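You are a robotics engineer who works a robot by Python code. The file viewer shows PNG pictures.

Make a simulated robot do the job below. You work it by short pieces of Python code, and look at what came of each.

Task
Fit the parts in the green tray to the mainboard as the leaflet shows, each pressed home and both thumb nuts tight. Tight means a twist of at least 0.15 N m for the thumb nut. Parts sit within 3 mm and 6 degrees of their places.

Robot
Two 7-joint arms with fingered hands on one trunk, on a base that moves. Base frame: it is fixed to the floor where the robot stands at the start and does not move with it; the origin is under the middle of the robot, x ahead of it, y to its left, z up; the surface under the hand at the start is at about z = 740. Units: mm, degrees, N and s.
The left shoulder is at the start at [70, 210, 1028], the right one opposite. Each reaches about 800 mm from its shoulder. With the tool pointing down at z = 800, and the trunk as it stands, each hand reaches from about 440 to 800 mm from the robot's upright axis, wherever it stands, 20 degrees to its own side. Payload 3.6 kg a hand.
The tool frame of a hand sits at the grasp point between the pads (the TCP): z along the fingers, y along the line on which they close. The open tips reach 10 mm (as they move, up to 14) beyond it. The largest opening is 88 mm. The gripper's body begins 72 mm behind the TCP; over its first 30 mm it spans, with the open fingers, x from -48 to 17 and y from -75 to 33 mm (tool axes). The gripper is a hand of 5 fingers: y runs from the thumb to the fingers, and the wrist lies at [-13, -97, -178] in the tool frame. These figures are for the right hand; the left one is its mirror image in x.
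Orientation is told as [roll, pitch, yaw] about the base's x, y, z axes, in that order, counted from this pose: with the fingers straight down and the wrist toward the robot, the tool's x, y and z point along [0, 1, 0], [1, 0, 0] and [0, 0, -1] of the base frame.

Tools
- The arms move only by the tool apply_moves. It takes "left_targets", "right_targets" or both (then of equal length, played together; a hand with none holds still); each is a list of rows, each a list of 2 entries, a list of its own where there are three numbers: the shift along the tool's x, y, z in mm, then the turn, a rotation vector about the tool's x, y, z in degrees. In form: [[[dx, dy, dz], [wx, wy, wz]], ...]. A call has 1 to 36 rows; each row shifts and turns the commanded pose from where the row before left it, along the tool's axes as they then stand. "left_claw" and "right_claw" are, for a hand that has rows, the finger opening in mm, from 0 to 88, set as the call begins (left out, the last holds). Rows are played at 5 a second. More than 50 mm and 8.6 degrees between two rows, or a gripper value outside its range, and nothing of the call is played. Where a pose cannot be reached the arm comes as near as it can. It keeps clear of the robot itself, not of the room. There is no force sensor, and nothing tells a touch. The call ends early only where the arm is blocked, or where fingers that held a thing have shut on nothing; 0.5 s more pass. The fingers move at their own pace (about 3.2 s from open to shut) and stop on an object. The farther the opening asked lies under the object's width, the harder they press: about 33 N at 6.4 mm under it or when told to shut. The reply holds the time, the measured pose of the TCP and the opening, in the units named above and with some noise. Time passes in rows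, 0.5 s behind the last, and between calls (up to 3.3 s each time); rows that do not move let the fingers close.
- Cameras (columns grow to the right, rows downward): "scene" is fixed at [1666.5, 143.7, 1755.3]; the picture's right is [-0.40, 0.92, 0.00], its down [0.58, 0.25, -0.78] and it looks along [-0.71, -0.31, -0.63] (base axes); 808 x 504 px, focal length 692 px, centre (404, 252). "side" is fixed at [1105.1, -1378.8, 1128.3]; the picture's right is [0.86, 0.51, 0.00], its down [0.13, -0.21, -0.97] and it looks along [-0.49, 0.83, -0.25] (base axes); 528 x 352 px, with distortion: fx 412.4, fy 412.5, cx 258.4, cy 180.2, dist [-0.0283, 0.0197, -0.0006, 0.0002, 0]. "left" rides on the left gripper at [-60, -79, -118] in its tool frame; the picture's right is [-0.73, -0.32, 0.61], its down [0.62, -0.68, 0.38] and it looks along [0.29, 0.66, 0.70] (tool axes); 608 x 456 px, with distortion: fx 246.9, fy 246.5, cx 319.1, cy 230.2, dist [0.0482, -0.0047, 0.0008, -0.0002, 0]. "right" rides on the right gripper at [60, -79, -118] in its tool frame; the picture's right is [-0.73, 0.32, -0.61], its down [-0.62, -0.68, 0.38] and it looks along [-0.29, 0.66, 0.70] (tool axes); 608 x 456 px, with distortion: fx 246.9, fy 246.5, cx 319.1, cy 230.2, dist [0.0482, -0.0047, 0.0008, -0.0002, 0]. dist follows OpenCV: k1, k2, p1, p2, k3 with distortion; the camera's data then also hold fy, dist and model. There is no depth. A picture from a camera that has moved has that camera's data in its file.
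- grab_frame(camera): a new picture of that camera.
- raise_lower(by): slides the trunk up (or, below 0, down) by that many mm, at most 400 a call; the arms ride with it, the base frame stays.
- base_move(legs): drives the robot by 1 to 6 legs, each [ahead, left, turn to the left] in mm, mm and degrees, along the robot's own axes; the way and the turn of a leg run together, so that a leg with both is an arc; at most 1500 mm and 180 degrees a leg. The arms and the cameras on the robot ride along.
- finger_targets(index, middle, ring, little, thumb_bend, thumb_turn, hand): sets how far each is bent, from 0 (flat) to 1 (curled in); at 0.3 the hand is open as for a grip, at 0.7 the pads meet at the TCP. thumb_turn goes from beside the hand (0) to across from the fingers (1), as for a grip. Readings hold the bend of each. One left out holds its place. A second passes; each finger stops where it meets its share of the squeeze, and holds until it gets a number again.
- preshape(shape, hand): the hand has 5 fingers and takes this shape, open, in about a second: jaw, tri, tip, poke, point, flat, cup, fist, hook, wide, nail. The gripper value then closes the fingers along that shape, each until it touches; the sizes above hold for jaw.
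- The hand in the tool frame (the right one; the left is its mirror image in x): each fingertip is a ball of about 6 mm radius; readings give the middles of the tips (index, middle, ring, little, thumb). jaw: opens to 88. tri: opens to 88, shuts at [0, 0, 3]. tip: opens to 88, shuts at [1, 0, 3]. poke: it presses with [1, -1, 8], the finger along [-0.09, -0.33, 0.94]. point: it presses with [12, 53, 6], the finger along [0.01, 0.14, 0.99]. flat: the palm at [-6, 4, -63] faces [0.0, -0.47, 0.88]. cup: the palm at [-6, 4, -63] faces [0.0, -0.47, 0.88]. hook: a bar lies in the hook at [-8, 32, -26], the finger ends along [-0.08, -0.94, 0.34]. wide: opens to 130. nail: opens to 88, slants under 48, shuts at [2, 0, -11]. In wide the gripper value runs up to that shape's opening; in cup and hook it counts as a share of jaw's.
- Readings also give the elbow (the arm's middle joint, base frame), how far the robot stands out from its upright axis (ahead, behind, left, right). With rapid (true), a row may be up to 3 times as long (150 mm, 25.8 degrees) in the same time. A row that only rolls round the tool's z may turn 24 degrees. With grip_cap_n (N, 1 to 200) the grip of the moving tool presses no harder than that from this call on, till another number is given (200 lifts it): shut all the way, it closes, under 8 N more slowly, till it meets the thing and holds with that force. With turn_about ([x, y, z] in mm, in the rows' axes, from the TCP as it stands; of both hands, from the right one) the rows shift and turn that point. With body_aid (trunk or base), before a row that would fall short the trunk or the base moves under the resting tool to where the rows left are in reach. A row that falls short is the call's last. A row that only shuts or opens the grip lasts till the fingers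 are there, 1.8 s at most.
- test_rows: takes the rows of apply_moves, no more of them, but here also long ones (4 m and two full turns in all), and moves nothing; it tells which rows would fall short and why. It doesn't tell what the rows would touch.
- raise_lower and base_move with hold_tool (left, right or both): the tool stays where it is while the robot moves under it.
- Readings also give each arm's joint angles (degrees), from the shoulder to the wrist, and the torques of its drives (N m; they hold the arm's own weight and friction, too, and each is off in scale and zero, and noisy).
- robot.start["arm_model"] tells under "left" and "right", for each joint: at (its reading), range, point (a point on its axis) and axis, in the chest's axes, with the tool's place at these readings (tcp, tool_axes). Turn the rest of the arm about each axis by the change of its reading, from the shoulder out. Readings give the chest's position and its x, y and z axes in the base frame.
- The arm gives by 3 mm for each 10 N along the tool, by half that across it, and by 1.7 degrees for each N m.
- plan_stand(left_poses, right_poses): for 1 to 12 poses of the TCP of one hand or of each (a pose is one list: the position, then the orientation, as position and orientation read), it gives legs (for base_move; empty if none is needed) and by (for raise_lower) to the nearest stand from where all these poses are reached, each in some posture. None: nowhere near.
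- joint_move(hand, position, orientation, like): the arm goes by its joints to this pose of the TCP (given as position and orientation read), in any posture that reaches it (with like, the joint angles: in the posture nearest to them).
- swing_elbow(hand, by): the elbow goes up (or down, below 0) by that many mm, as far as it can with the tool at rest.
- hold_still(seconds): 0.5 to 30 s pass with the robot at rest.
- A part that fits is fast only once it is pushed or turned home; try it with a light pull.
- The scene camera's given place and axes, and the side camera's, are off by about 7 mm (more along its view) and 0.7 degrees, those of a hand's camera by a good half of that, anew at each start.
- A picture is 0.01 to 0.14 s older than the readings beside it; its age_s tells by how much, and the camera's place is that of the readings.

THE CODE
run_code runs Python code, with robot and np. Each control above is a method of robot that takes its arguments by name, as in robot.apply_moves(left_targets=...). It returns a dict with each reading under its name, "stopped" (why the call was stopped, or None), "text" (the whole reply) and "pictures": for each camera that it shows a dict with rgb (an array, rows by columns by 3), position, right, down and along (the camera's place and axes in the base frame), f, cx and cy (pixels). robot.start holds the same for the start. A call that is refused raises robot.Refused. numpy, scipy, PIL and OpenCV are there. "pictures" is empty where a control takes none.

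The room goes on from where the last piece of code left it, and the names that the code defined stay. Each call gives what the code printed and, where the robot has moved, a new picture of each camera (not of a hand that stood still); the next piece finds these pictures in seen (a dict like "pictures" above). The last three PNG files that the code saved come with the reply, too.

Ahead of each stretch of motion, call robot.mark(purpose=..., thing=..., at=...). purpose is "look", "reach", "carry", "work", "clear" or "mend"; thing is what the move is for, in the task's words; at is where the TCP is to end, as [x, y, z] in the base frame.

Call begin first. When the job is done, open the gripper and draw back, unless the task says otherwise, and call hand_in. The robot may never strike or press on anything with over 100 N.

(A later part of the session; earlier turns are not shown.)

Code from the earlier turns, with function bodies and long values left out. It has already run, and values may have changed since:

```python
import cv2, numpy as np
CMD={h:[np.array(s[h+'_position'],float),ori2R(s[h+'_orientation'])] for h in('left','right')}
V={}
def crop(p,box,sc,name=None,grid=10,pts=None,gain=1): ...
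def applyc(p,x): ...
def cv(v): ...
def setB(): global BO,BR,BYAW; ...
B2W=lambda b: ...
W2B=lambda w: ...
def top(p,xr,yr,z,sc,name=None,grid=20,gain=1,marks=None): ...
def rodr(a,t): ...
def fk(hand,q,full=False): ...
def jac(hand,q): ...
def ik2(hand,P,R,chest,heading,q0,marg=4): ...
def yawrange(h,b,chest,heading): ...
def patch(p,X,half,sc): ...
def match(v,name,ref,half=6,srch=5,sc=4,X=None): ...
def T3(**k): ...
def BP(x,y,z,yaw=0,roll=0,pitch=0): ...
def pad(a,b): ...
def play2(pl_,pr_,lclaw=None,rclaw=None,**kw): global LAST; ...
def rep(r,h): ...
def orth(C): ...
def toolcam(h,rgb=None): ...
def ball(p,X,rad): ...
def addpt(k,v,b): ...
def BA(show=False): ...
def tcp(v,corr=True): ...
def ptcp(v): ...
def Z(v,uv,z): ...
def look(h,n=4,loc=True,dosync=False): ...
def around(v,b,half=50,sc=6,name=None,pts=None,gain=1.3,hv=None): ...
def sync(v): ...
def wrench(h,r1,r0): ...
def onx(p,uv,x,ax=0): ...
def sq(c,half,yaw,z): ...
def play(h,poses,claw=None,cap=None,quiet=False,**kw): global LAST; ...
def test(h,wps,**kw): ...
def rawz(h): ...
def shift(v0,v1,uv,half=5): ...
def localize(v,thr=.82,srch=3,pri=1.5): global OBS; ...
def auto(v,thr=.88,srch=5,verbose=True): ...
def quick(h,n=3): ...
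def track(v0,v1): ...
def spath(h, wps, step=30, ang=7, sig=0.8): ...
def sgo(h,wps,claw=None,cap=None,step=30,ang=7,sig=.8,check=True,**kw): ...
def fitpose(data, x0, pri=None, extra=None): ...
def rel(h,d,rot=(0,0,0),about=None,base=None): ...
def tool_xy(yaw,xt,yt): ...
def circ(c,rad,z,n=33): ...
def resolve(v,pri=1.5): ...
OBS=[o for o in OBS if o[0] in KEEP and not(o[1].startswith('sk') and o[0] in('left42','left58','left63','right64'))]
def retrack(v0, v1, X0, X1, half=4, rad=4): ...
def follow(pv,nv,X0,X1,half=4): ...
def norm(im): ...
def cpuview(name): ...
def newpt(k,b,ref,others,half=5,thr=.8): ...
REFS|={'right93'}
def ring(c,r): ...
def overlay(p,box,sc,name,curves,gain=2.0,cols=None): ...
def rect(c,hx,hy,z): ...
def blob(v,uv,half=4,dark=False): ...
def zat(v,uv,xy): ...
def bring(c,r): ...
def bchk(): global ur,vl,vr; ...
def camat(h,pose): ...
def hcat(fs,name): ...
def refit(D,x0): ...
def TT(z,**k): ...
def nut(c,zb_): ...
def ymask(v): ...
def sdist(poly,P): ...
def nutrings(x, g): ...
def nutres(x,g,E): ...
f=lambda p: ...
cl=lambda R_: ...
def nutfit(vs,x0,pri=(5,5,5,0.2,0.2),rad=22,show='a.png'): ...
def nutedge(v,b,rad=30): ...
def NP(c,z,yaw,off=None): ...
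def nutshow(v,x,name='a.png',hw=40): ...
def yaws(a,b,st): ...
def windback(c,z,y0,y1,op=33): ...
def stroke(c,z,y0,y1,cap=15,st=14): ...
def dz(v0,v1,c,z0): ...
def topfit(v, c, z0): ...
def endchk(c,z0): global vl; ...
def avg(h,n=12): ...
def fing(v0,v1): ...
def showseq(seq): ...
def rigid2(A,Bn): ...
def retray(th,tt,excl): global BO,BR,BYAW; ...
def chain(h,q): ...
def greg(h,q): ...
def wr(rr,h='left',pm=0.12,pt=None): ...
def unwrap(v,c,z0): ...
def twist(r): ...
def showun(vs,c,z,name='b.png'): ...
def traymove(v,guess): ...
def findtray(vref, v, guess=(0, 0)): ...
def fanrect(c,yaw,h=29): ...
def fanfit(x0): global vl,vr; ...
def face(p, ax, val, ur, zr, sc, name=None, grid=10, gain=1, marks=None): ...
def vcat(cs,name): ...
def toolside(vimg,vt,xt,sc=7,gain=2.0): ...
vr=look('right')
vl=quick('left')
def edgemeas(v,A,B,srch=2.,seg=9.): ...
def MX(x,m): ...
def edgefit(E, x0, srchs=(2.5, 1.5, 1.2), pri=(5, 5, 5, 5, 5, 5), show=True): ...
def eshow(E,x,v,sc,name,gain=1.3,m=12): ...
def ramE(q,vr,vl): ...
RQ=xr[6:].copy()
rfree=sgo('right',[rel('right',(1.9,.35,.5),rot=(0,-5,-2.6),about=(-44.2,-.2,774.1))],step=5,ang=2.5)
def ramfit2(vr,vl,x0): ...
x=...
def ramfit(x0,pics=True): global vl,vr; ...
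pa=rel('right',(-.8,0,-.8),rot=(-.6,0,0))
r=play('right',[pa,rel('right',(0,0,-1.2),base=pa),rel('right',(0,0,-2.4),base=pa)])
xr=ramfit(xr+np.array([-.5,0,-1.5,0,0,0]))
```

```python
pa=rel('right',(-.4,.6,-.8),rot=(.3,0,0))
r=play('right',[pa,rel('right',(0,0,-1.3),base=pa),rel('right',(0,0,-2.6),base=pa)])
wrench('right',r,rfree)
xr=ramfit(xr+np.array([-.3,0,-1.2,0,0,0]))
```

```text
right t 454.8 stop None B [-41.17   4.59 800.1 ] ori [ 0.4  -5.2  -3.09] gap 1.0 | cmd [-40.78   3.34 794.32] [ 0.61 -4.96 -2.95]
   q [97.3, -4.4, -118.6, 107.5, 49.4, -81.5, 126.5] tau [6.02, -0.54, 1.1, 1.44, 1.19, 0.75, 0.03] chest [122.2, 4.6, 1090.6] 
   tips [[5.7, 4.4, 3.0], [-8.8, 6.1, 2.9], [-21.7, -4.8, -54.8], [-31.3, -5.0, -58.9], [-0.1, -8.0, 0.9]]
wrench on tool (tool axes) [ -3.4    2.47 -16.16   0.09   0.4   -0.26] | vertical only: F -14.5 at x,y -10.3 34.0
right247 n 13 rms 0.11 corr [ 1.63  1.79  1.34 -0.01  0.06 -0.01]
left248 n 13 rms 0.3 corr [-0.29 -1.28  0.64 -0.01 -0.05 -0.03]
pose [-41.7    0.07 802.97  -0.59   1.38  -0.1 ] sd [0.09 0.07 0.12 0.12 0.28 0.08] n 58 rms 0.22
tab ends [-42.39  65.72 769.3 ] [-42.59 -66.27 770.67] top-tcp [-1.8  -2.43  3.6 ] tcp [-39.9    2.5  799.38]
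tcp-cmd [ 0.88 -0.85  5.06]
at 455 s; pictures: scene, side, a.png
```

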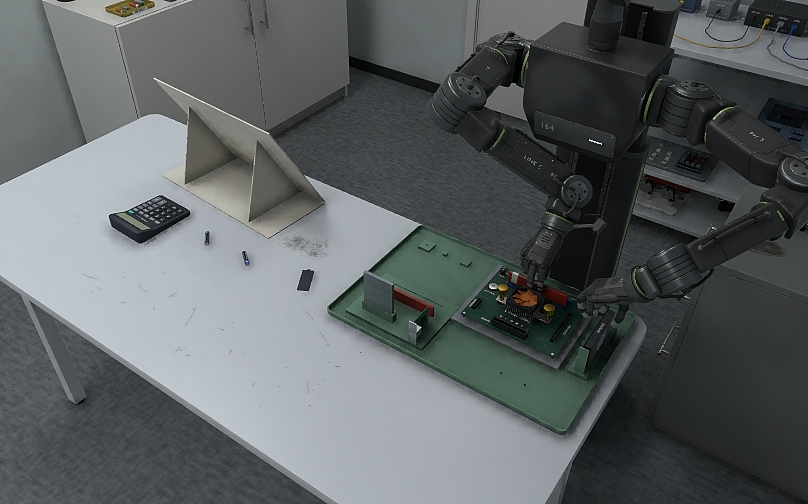

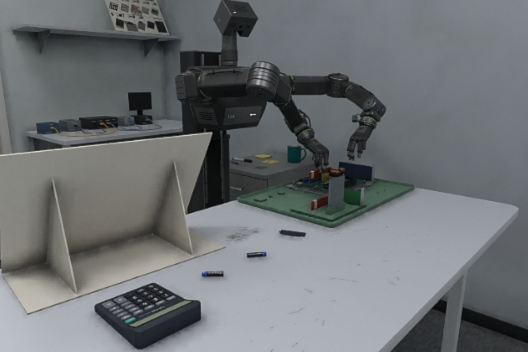

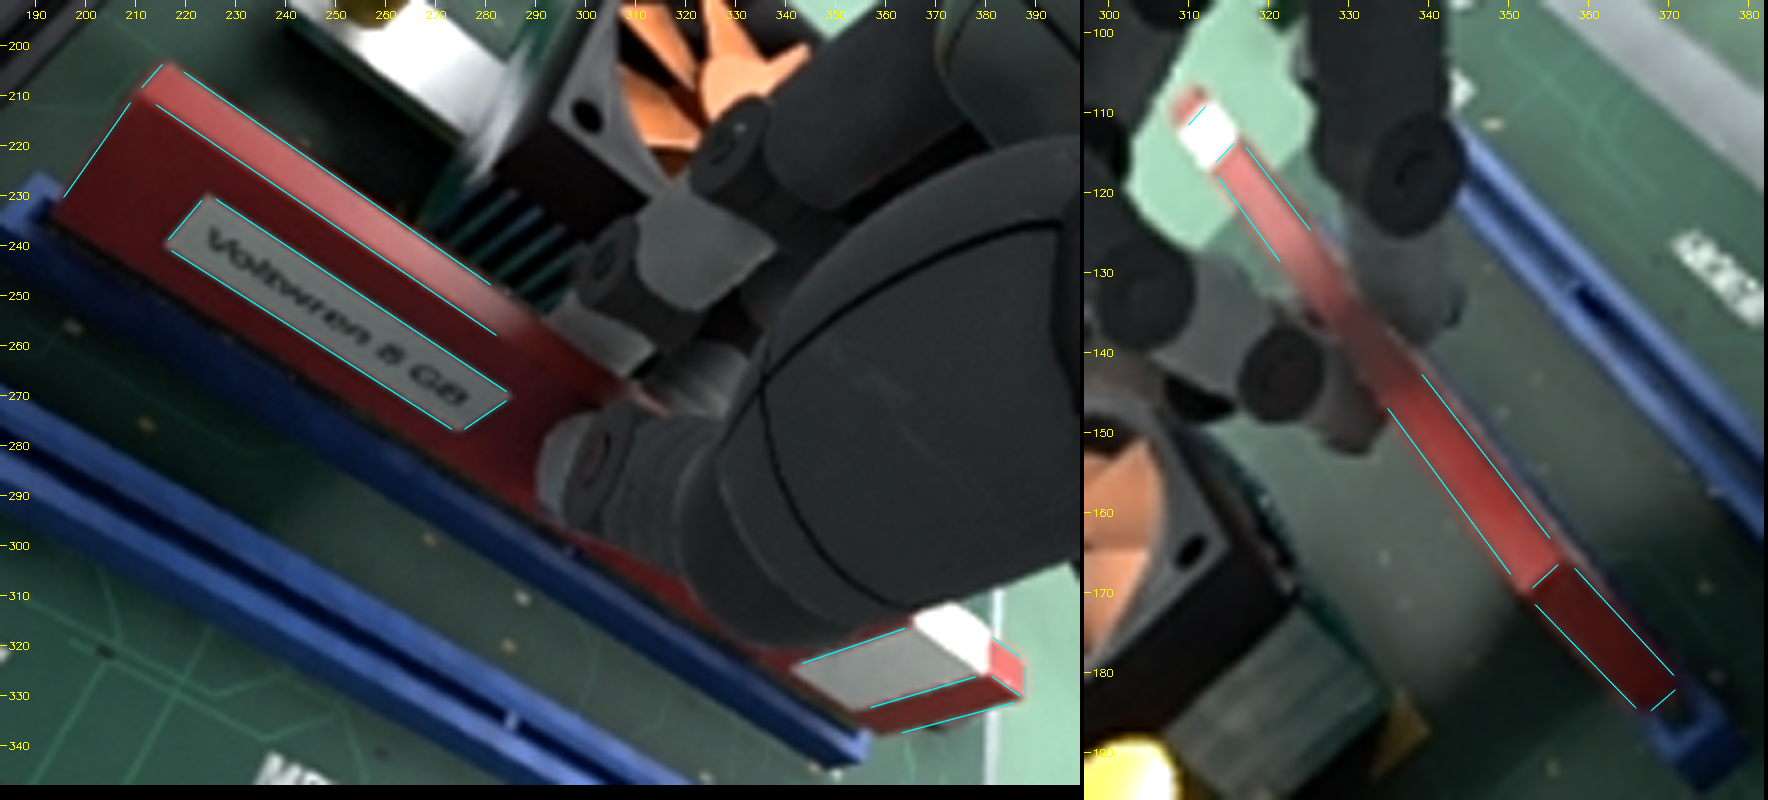

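```python
pa=rel('right',(-.4,0,-1))
r=play('right',[pa,rel('right',(0,0,-1.5),base=pa),rel('right',(0,0,-3),base=pa),rel('right',(0,0,-4),base=pa)])
wrench('right',r,rfree)
xr=ramfit(xr+np.array([-.3,0,-1.2,0,0,0]))
```

```text
right t 455.7 stop None B [-40.13   5.01 797.5 ] ori [ 0.4  -5.3  -3.09] gap 1.0 | cmd [-41.18   3.34 789.32] [ 0.61 -4.96 -2.95]
   q [97.0, -4.6, -118.7, 107.1, 49.1, -81.5, 126.5] tau [3.62, -1.26, 0.0, 1.83, 1.66, 1.48, -0.04] chest [120.0, 4.9, 1089.0] 
   tips [[7.0, 4.7, 3.8], [-7.6, 6.1, 3.6], [-21.7, -4.8, -54.8], [-31.3, -5.0, -58.9], [-0.1, -8.0, 0.9]]
wrench on tool (tool axes) [ -5.32   2.87 -22.43  -0.05   0.47  -0.22] | vertical only: F -19.7 at x,y -16.6 39.4
right249 n 14 rms 0.15 corr [ 0.19  1.19  1.32 -0.06 -0.02 -0.09]
left250 n 13 rms 0.24 corr [ 0.3  -1.55  1.45  0.01  0.02  0.05]
pose [-41.73   0.69 801.87  -1.74   1.23  -0.13] sd [0.1  0.08 0.14 0.14 0.28 0.1 ] n 56 rms 0.19
tab ends [-42.34  65.66 766.89] [-42.55 -66.28 770.9 ] top-tcp [-1.77 -2.32  4.28] tcp [-39.96   3.01 797.6 ]
tcp-cmd [ 1.22 -0.33  8.28]
at 456 s; pictures: scene, side, a.png
```

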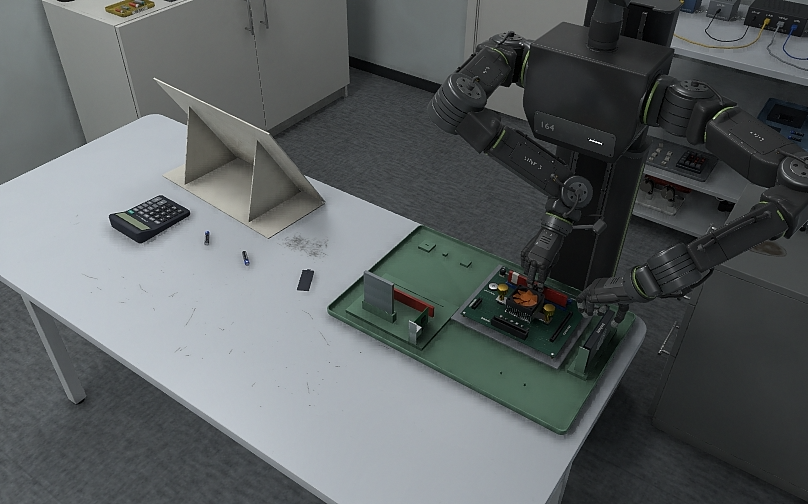

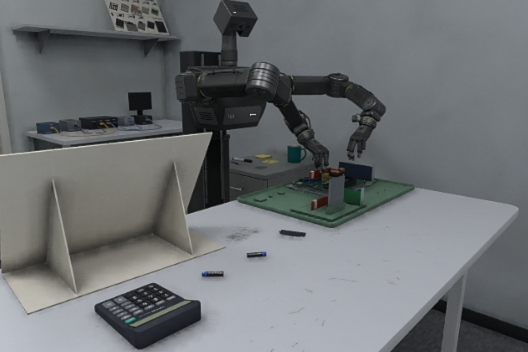

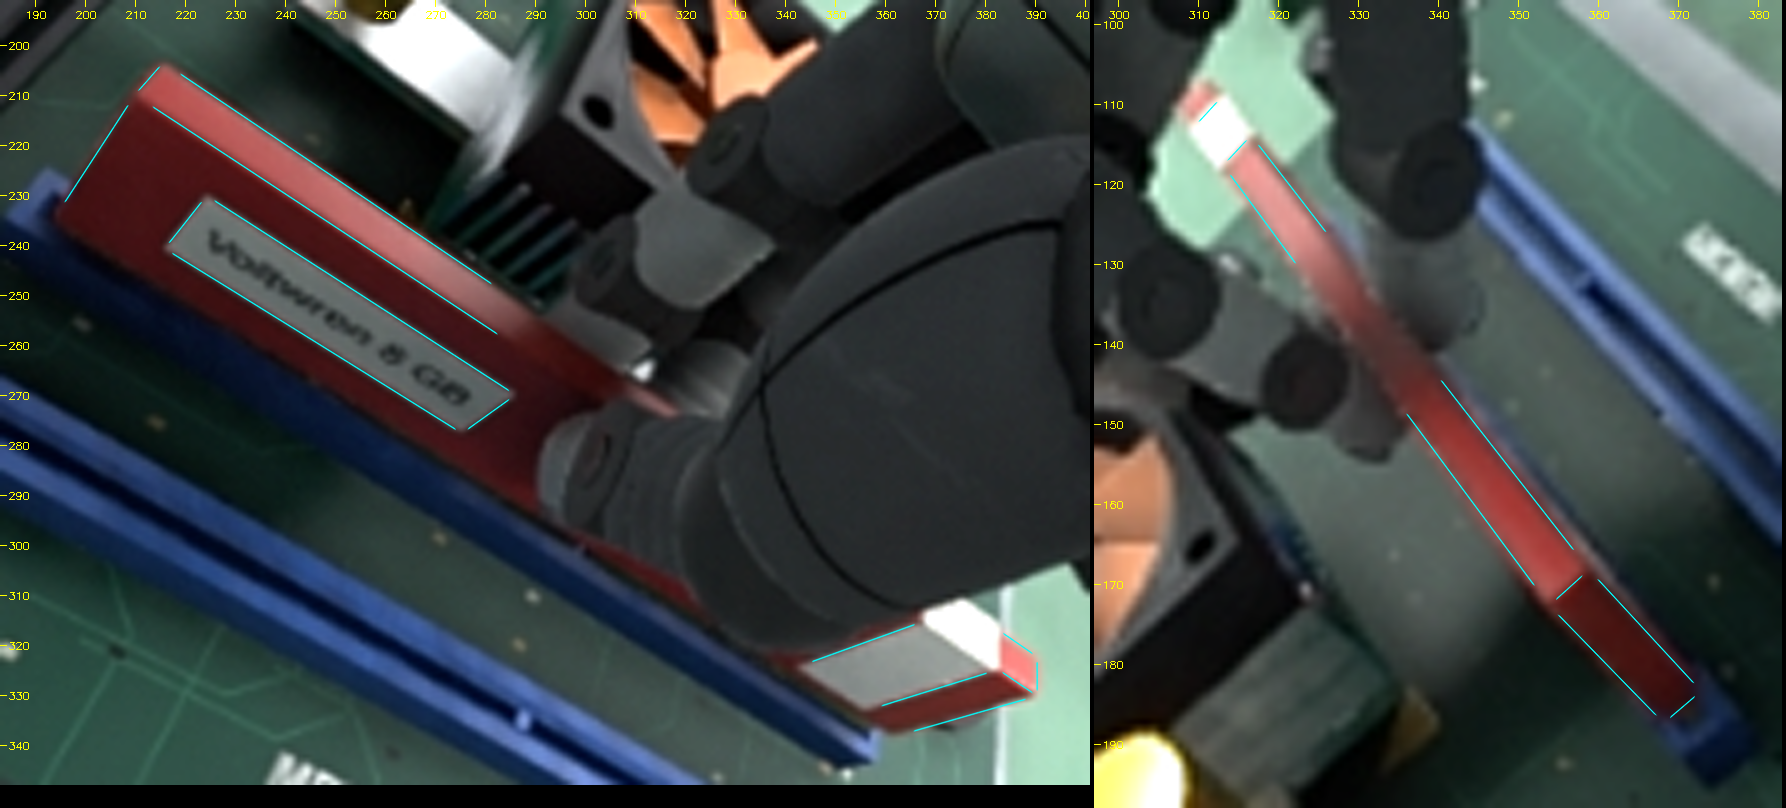

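```python
r=play('right',[rel('right',(0,.4,-.8),rot=(.6,0,0)),rel('right',(0,.8,-1.7),rot=(1.2,0,0)),rel('right',(0,1.1,-2.6),rot=(1.8,0,0))])
wrench('right',r,rfree)
xr=ramfit(xr+np.array([0,0,-1.2,.5,0,0]))
```

```text
right t 456.9 stop None B [-40.54   4.52 797.7 ] ori [ 2.3  -5.6  -3.49] gap 0.8 | cmd [-41.18   4.44 786.72] [ 2.41 -4.87 -3.1 ]
   q [95.8, -3.3, -118.3, 108.0, 46.8, -81.6, 127.5] tau [2.95, -1.3, 0.25, 2.04, 1.49, 2.13, -0.02] chest [121.0, 5.9, 1089.6] 
   tips [[9.4, 4.1, 4.0], [-6.7, 6.2, 2.0], [-21.7, -4.8, -54.8], [-31.3, -5.0, -58.9], [-0.3, -7.0, 0.1]]
wrench on tool (tool axes) [ -4.7    2.79 -23.43  -0.24  -0.13   0.17] | vertical only: F -20.4 at x,y -33.9 44.8
right251 n 13 rms 0.16 corr [ 1.52  1.83  1.36 -0.01  0.09  0.02]
left252 n 13 rms 0.38 corr [ 0.25 -1.83  1.76 -0.02  0.03  0.08]
pose [-41.96   1.16 801.02  -2.36   0.96  -0.04] sd [0.09 0.08 0.12 0.12 0.27 0.09] n 56 rms 0.16
tab ends [-42.51  65.75 765.33] [-42.52 -66.14 770.77] top-tcp [-1.77 -1.24  4.69] tcp [-40.19   2.4  796.33]
tcp-cmd [ 0.99 -2.04  9.61]
at 457 s; pictures: scene, side, a.png
```

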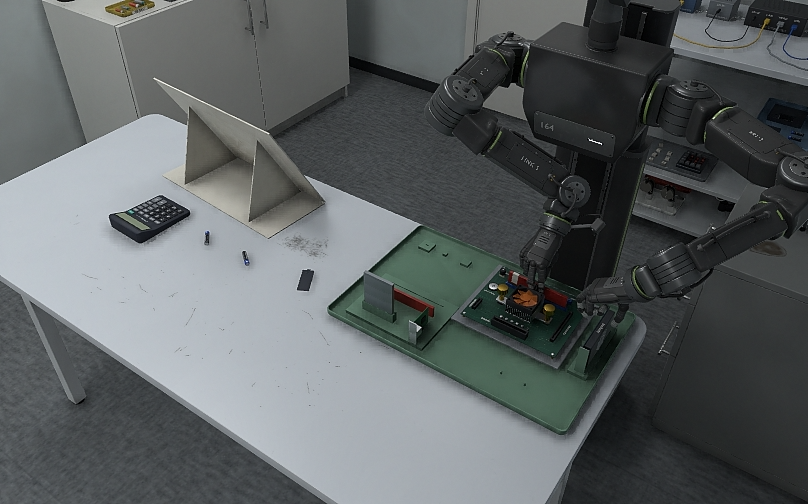

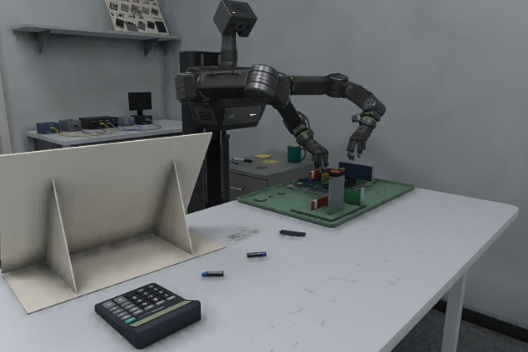

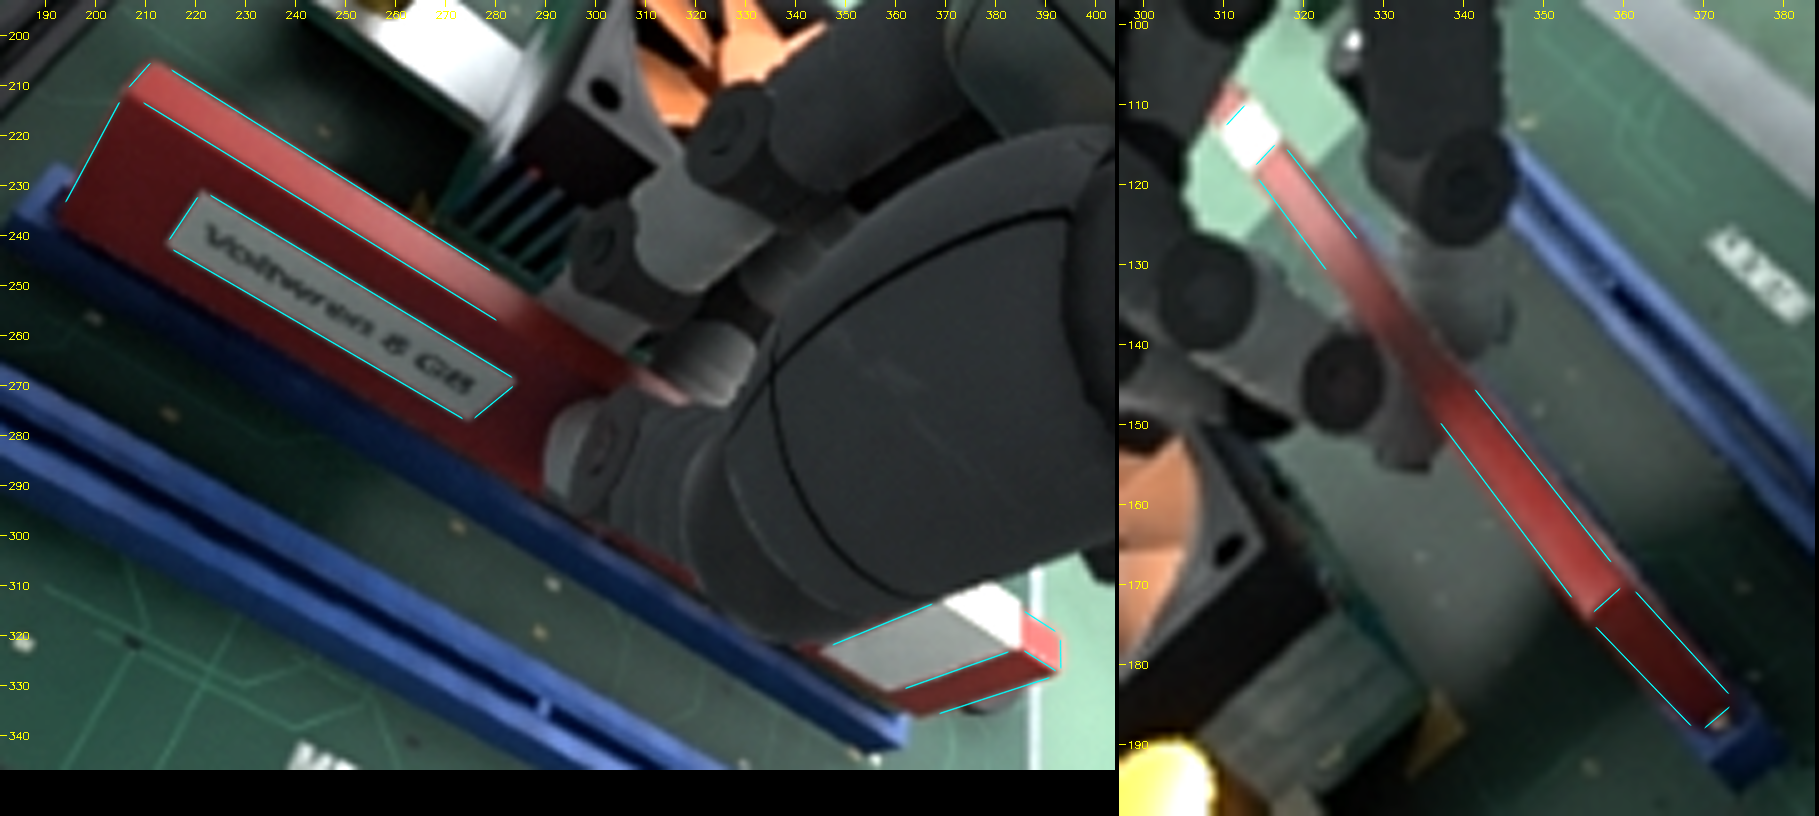

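```python
r=play('right',[rel('right',(0,.8,1),rot=(-.3,0,0)),rel('right',(0,1.6,2),rot=(-.6,0,0)),rel('right',(0,2.4,2.5),rot=(-.9,0,0))])
wrench('right',r,rfree)
xr=ramfit(xr+np.array([0,0.2,-.5,.4,0,0]))
```

```text
right t 458.0 stop None B [-39.39   5.37 796.8 ] ori [ 1.2  -5.3  -3.49] gap 0.9 | cmd [-41.18   6.84 789.22] [ 1.51 -4.91 -3.03]
   q [95.8, -4.0, -118.0, 107.3, 47.9, -82.1, 126.6] tau [4.64, -3.44, 2.64, 1.65, 0.79, 2.55, 0.12] chest [119.8, 5.0, 1089.8] 
   tips [[9.4, 4.1, 4.0], [-6.7, 6.2, 2.0], [-21.7, -4.8, -54.8], [-31.3, -5.0, -58.9], [-1.4, -7.1, 1.7]]
wrench on tool (tool axes) [-11.82   2.65 -20.37  -0.2    0.44  -0.13] | vertical only: F -14.0 at x,y -86.6 78.6
right253 n 14 rms 0.16 corr [ 1.66  2.27  1.31  0.02 -0.01  0.03]
left254 n 12 rms 0.33 corr [ 0.38 -1.98  0.96 -0.03  0.08  0.04]
pose [-42.03   1.19 800.92  -2.4    0.84  -0.07] sd [0.11 0.09 0.14 0.14 0.28 0.1 ] n 56 rms 0.22
tab ends [-42.48  65.75 765.2 ] [-42.56 -66.13 770.72] top-tcp [-1.87 -1.87  4.39] tcp [-40.16   3.05 796.53]
tcp-cmd [ 1.02 -3.79  7.32]
at 458 s; pictures: scene, side, a.png
```

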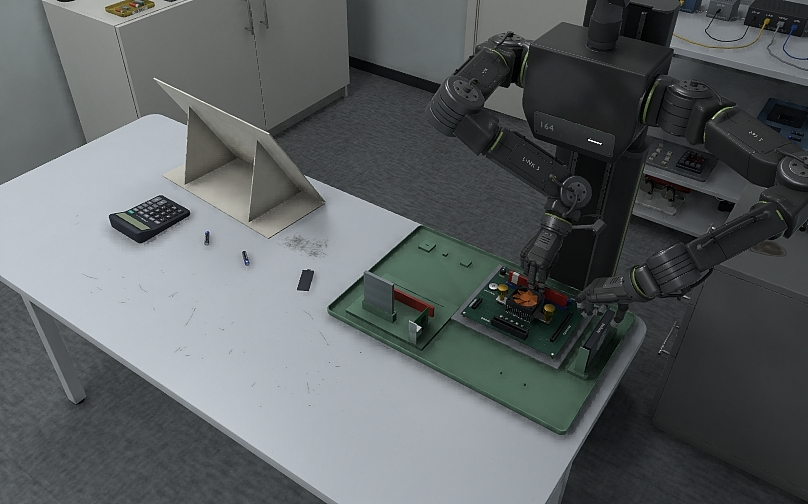

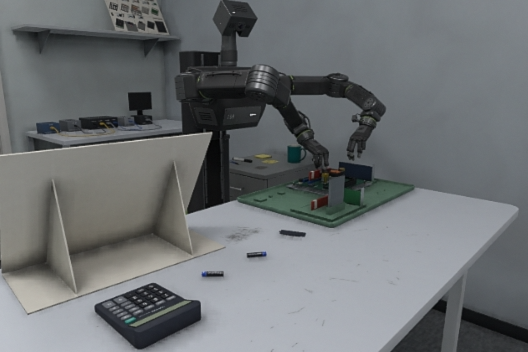

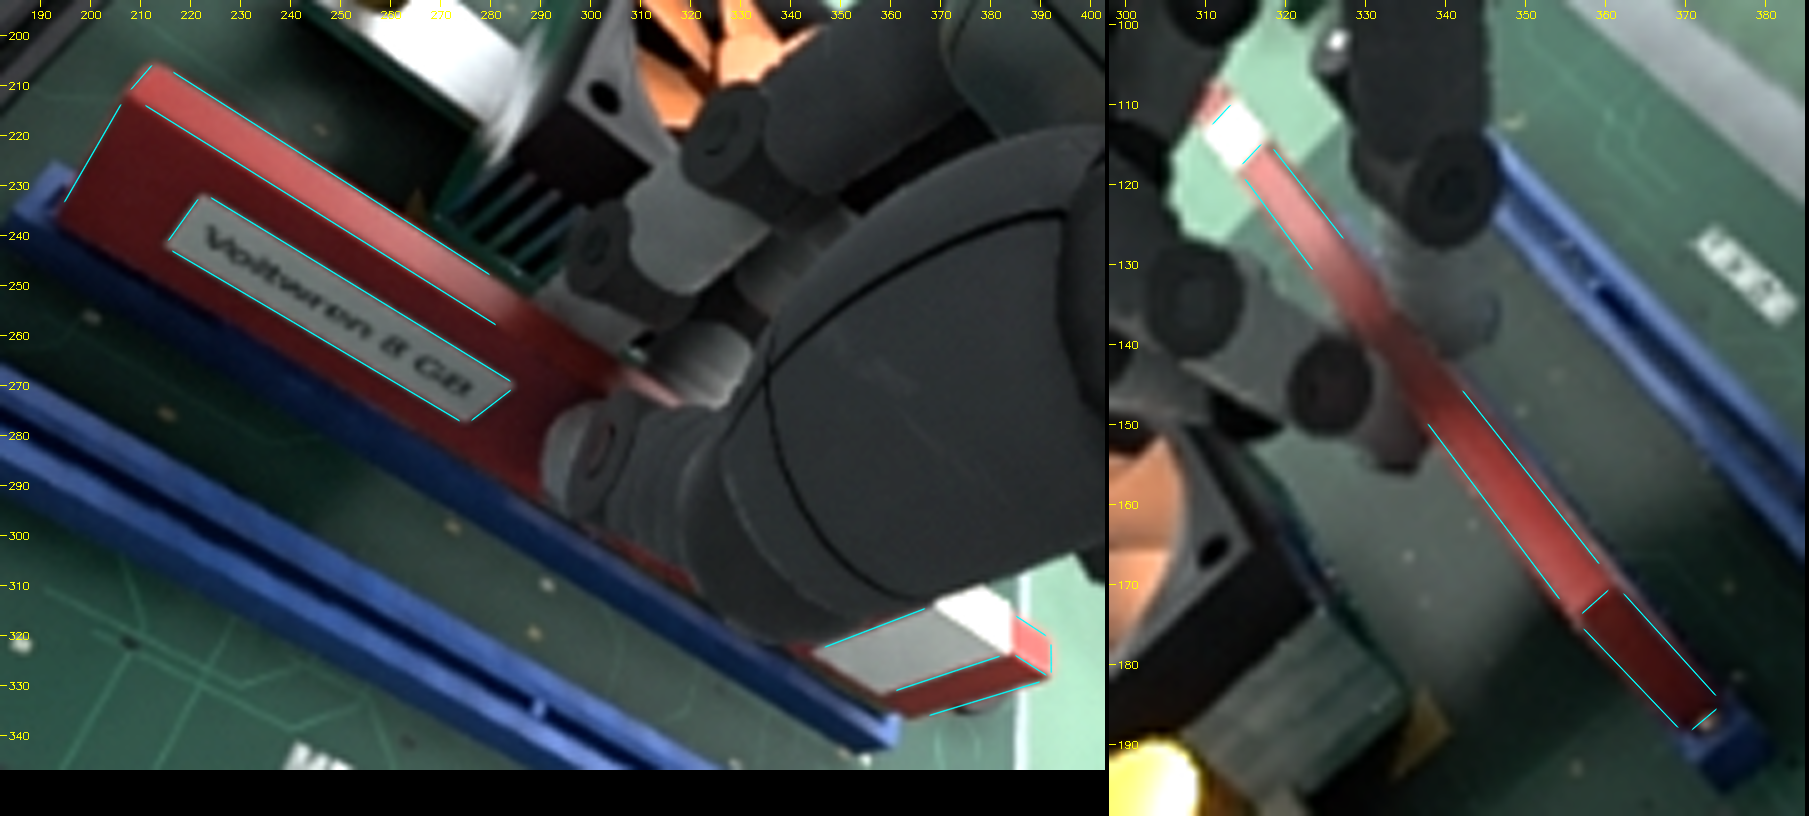

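```python
r=play('right',[rel('right',(0,-1.2,-.5)),rel('right',(0,-2.4,-1.5)),rel('right',(0,-2.8,-3.5)),rel('right',(0,-2.8,-5.2)),rel('right',(0,-2.8,-6.8))],cap=28)
wrench('right',r,rfree)
xr=ramfit(xr+np.array([0,-.3,-1,.9,0,0]))
```

```text
right t 459.2 stop None B [-42.11   4.69 796.1 ] ori [ 1.5  -5.6  -3.29] gap 0.9 | cmd [-41.18   4.04 782.42] [ 1.51 -4.91 -3.03]
   q [96.3, -4.3, -118.9, 107.3, 47.7, -81.4, 127.5] tau [0.11, -1.6, -2.57, 1.8, 2.47, 2.22, -0.05] chest [119.2, 5.2, 1089.4] 
   tips [[7.6, 6.0, 4.1], [-6.7, 6.2, 2.0], [-21.7, -4.8, -54.8], [-31.3, -5.0, -58.9], [-0.8, -6.0, 0.8]]
wrench on tool (tool axes) [ -6.71   2.57 -33.48  -0.15   0.55  -0.32] | vertical only: F -30.0 at x,y -15.8 29.3
right255 n 14 rms 0.14 corr [ 1.    2.34  0.75 -0.03  0.09  0.01]
left256 n 12 rms 0.32 corr [-0.87 -2.08  1.87 -0.06  0.01  0.03]
pose [-41.99   1.02 800.32  -1.92   0.86  -0.13] sd [0.11 0.09 0.14 0.14 0.28 0.11] n 55 rms 0.2
tab ends [-42.37  65.88 765.13] [-42.6  -66.05 769.55] top-tcp [-1.37 -2.01  5.14] tcp [-40.62   3.03 795.18]
tcp-cmd [ 0.56 -1.01 12.76]
at 459 s; pictures: scene, side, a.png
```

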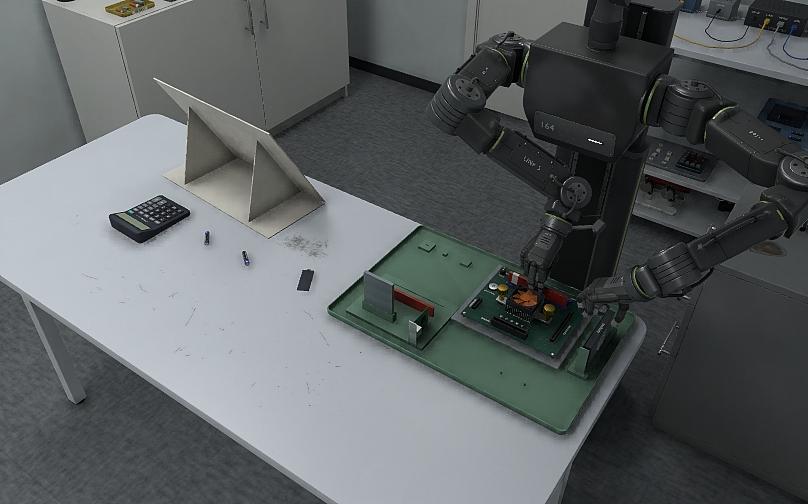

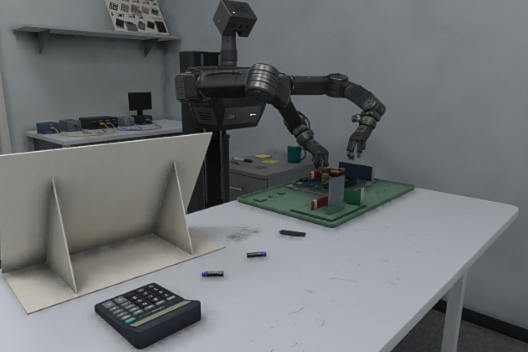

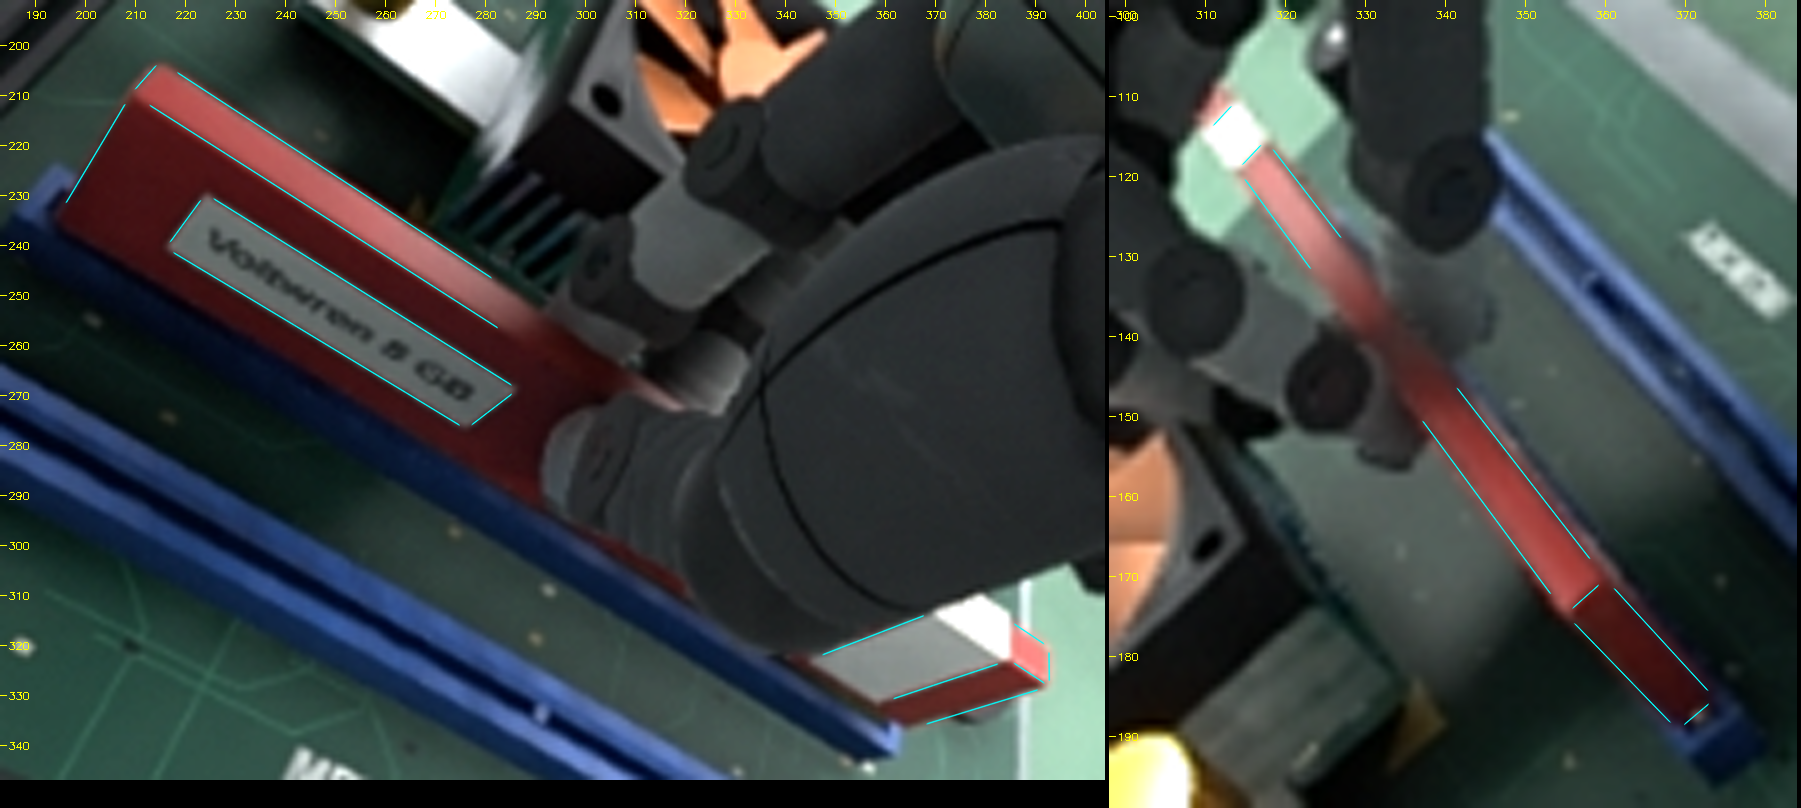

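```python
r=play('right',[rel('right',(0,0,-1.5)),rel('right',(0,-.1,-3)),rel('right',(0,-.2,-4.5)),rel('right',(0,-.3,-5.5))])
wrench('right',r,rfree)
xr=ramfit(xr+np.array([0,-.4,-1.2,1,0,0]))
```

```text
right t 460.1 stop None B [-41.15   5.   794.  ] ori [ 1.5  -6.   -3.39] gap 0.9 | cmd [-41.18   3.74 776.92] [ 1.51 -4.91 -3.03]
   q [95.9, -4.5, -119.2, 107.2, 47.0, -81.6, 127.9] tau [-2.19, -1.61, -3.98, 2.24, 3.1, 2.9, -0.08] chest [117.4, 4.8, 1089.2] 
   tips [[7.6, 6.0, 4.1], [-6.7, 6.2, 2.0], [-21.7, -4.8, -54.8], [-31.3, -5.0, -58.9], [-0.8, -6.0, 0.8]]
wrench on tool (tool axes) [ -6.18   3.08 -39.27  -0.42   0.31  -0.18] | vertical only: F -35.8 at x,y -16.4 34.2
right257 n 14 rms 0.15 corr [ 0.62  1.37  1.95 -0.08 -0.02 -0.01]
left258 few points 1
pose [-41.96   0.55 797.33  -1.14   0.08  -0.77] sd [0.13 0.09 0.16 0.16 0.3  0.12] n 53 rms 0.28
tab ends [-41.13  65.87 763.02] [-42.89 -66.09 765.65] top-tcp [-0.69 -2.23  4.49] tcp [-41.26   2.78 792.83]
tcp-cmd [-0.09 -0.97 15.92]
at 460 s; pictures: scene, side, a.png
```

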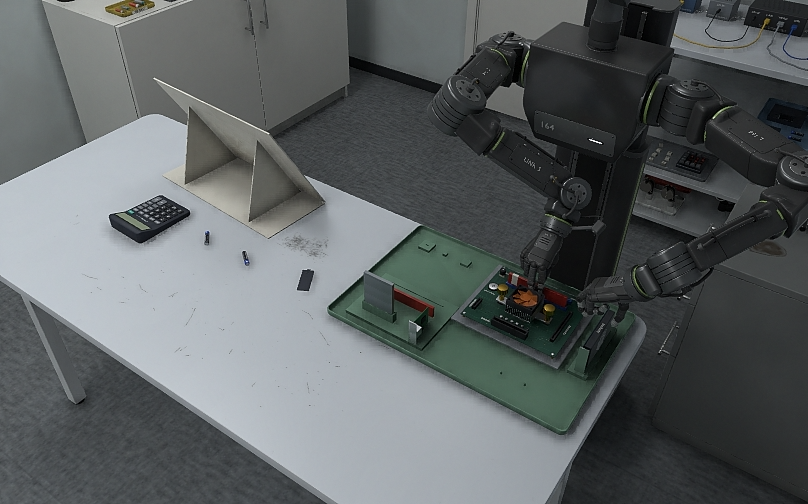

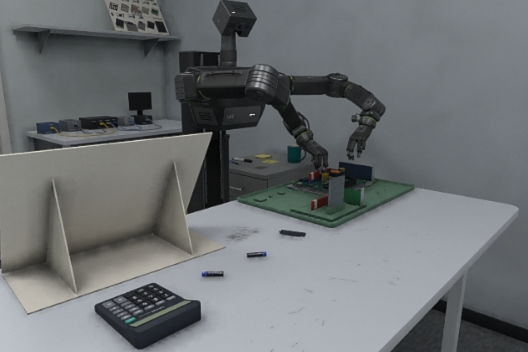

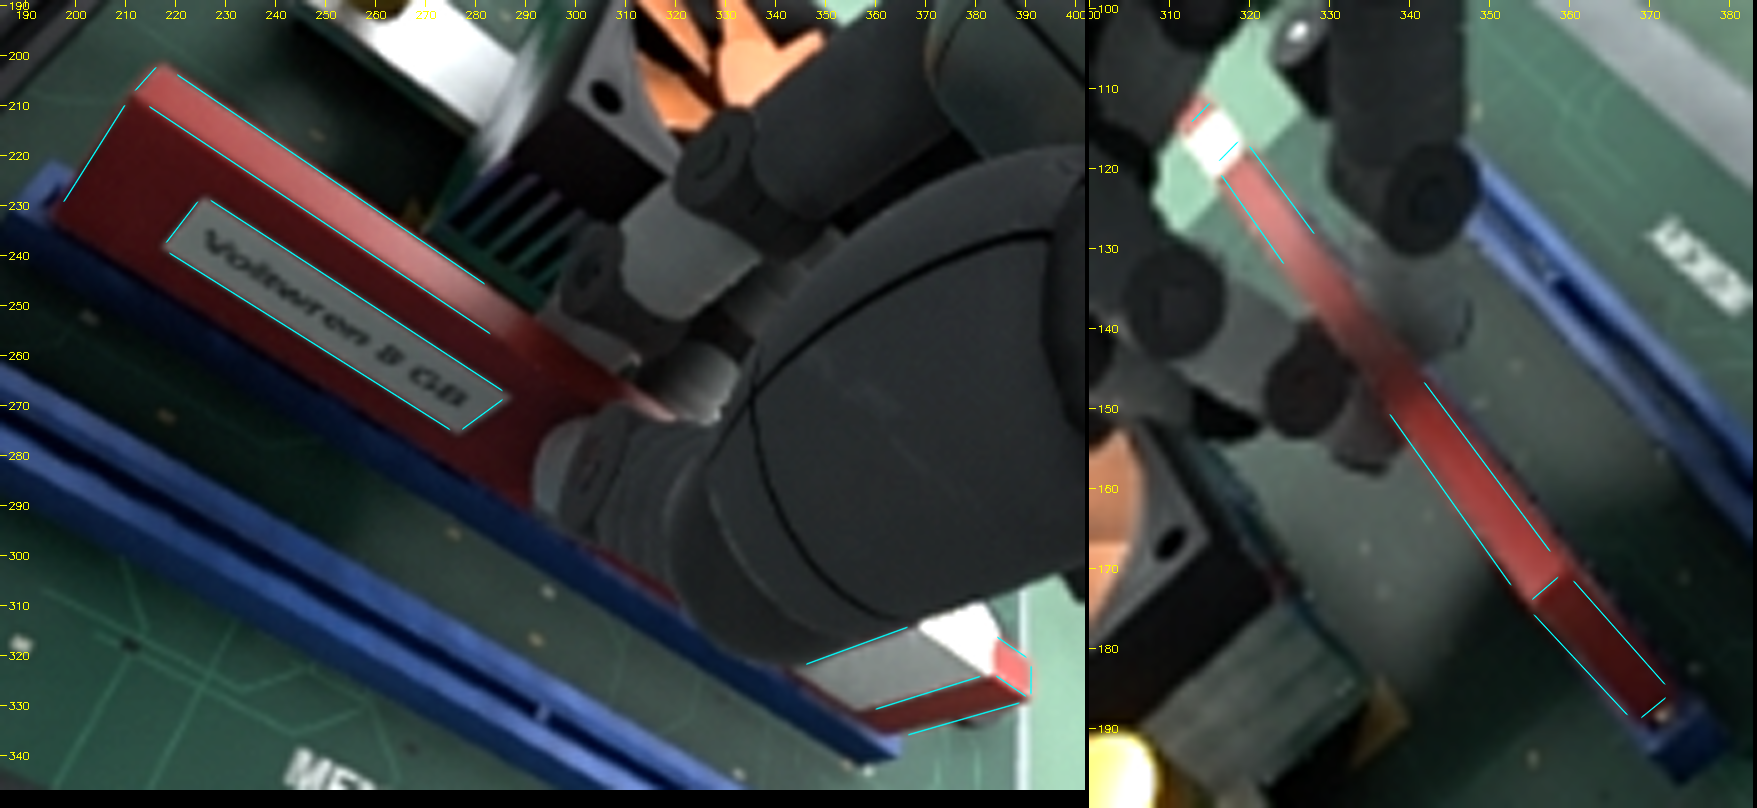

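```python
def ramfit(x0,pics=True):
    global vr,vl
    vr=quick('right');localize(vr,srch=6,pri=3); vl=quick('left'); localize(vl,srch=7,pri=3)
    x=ramfit2(vr,vl,np.array(x0,float));print('tcp-cmd',((tcp(vr)[0]-CMD['right'][0])@BR).round(2))
    if pics: E=ramE(RQ,vr,vl);eshow(E,x,vr,5,'t0.png',gain=1.6);eshow(E,x,vl,8,'t1.png',gain=1.6);hcat(['t0.png','t1.png'],'a.png');import os;os.remove('t0.png');os.remove('t1.png')
    return x
xr=ramfit([-42,.3,798.5,-.5,.5,0],pics=False)
```

```text
right259 n 14 rms 0.15 corr [ 0.63  1.36  1.95 -0.08 -0.02 -0.01]
left260 n 12 rms 0.3 corr [-0.35 -2.54  1.54  0.01 -0.03  0.04]
pose [-42.81   0.27 798.36  -0.04  -0.47   0.07] sd [0.11 0.08 0.14 0.13 0.29 0.1 ] n 56 rms 0.21
tab ends [-42.62  66.25 765.32] [-42.47 -65.75 765.4 ] top-tcp [-1.55 -2.51  5.53] tcp [-41.26   2.77 792.83]
tcp-cmd [-0.08 -0.97 15.91]
at 460 s; pictures: none, as the robot has not moved
```

```python
r=play('right',[rel('right',(0,0,-1.5)),rel('right',(0,0,-2)),rel('right',(0,0,2)),rel('right',(.2,0,8),rot=(-.3,0,0)),rel('right',(.4,-.2,14),rot=(-.6,0,0)),rel('right',(.5,-.3,18),rot=(-.8,0,0)),rel('right',(.5,-.3,20.5),rot=(-.8,0,0))])
wrench('right',r,rfree)
xr=ramfit(xr)
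```

```text
right t 461.8 stop None B [-40.76   5.08 796.  ] ori [ 0.7  -5.3  -3.29] gap 0.0 | cmd [-40.68   3.44 797.42] [ 0.71 -4.96 -2.96]
   q [97.8, -4.7, -118.9, 107.9, 49.5, -81.3, 127.5] tau [14.54, 1.26, 6.63, -0.05, -1.13, -0.49, 0.22] chest [122.6, 4.3, 1085.6] 
   tips [[6.0, 4.8, 4.3], [-7.1, 6.0, 3.3], [-21.7, -4.8, -54.8], [-31.3, -5.0, -58.9], [-1.1, -7.1, 1.2]]
wrench on tool (tool axes) [ 0.09 -1.08  5.99 -0.04 -0.4   0.23] | vertical only: F 6.2 at x,y 49.1 28.7
right261 n 14 rms 0.14 corr [0.83 2.67 1.52 0.13 0.04 0.01]
left262 n 10 rms 0.27 corr [-0.79 -1.39  0.25  0.02  0.06  0.08]
pose [-42.11   0.28 798.26  -0.09   0.86  -0.01] sd [0.1  0.08 0.13 0.13 0.28 0.09] n 55 rms 0.2
tab ends [-42.59  66.23 765.16] [-42.61 -65.77 765.37] top-tcp [-1.65 -2.19  3.  ] tcp [-40.46   2.47 795.26]
tcp-cmd [ 0.22 -0.97 -2.15]
at 462 s; pictures: scene, side, a.png
```

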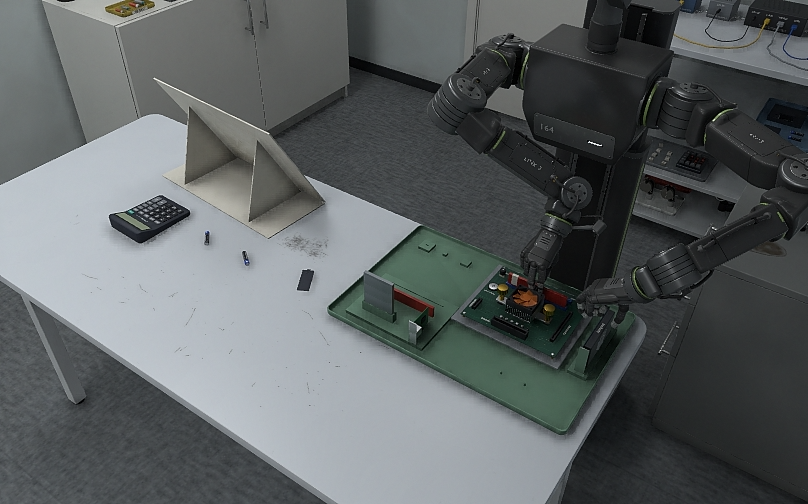

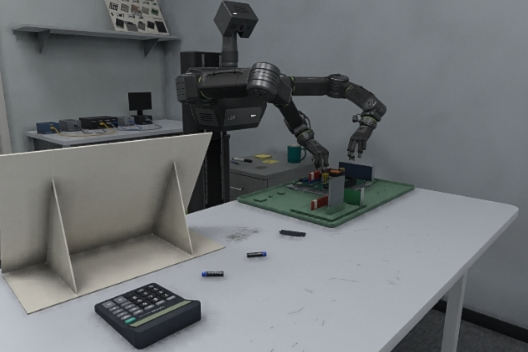

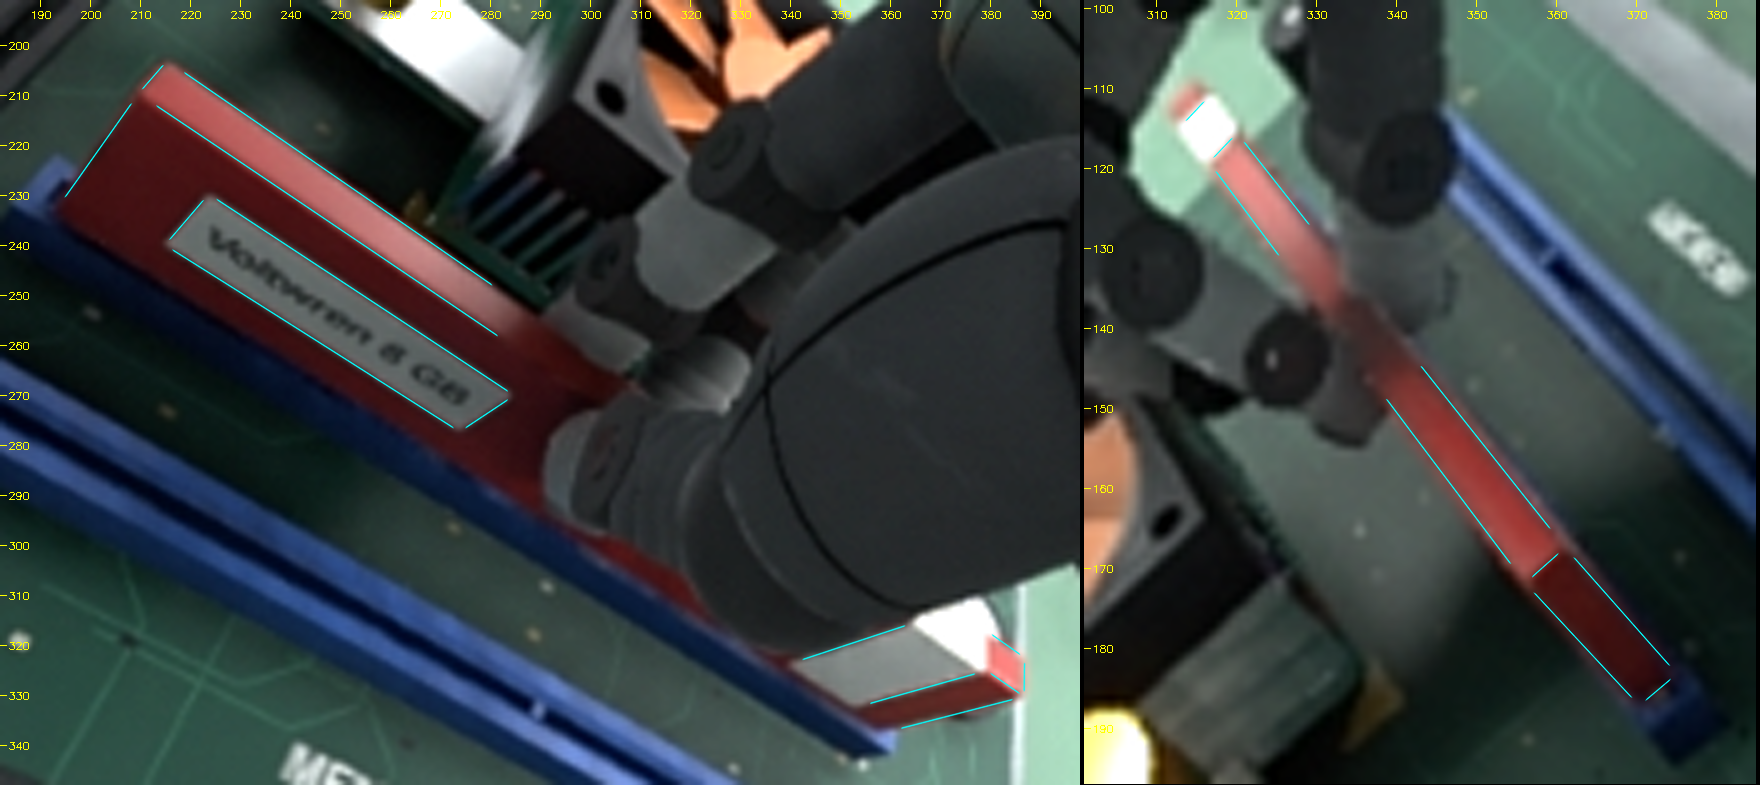

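```python
REFS.add('right245')
localize('right228',srch=8,pri=3)
crop(V['right212'],(220,0,430,150),7,'a.png',gain=1.4)
crop(V['right228'],(230,70,450,220),7,'b.png',gain=1.4)
crop(V['left209'],(160,120,270,190),12,'c.png',gain=1.3);
```

```text
right228 few points 1
at 462 s; pictures: a.png, b.png, c.png
```

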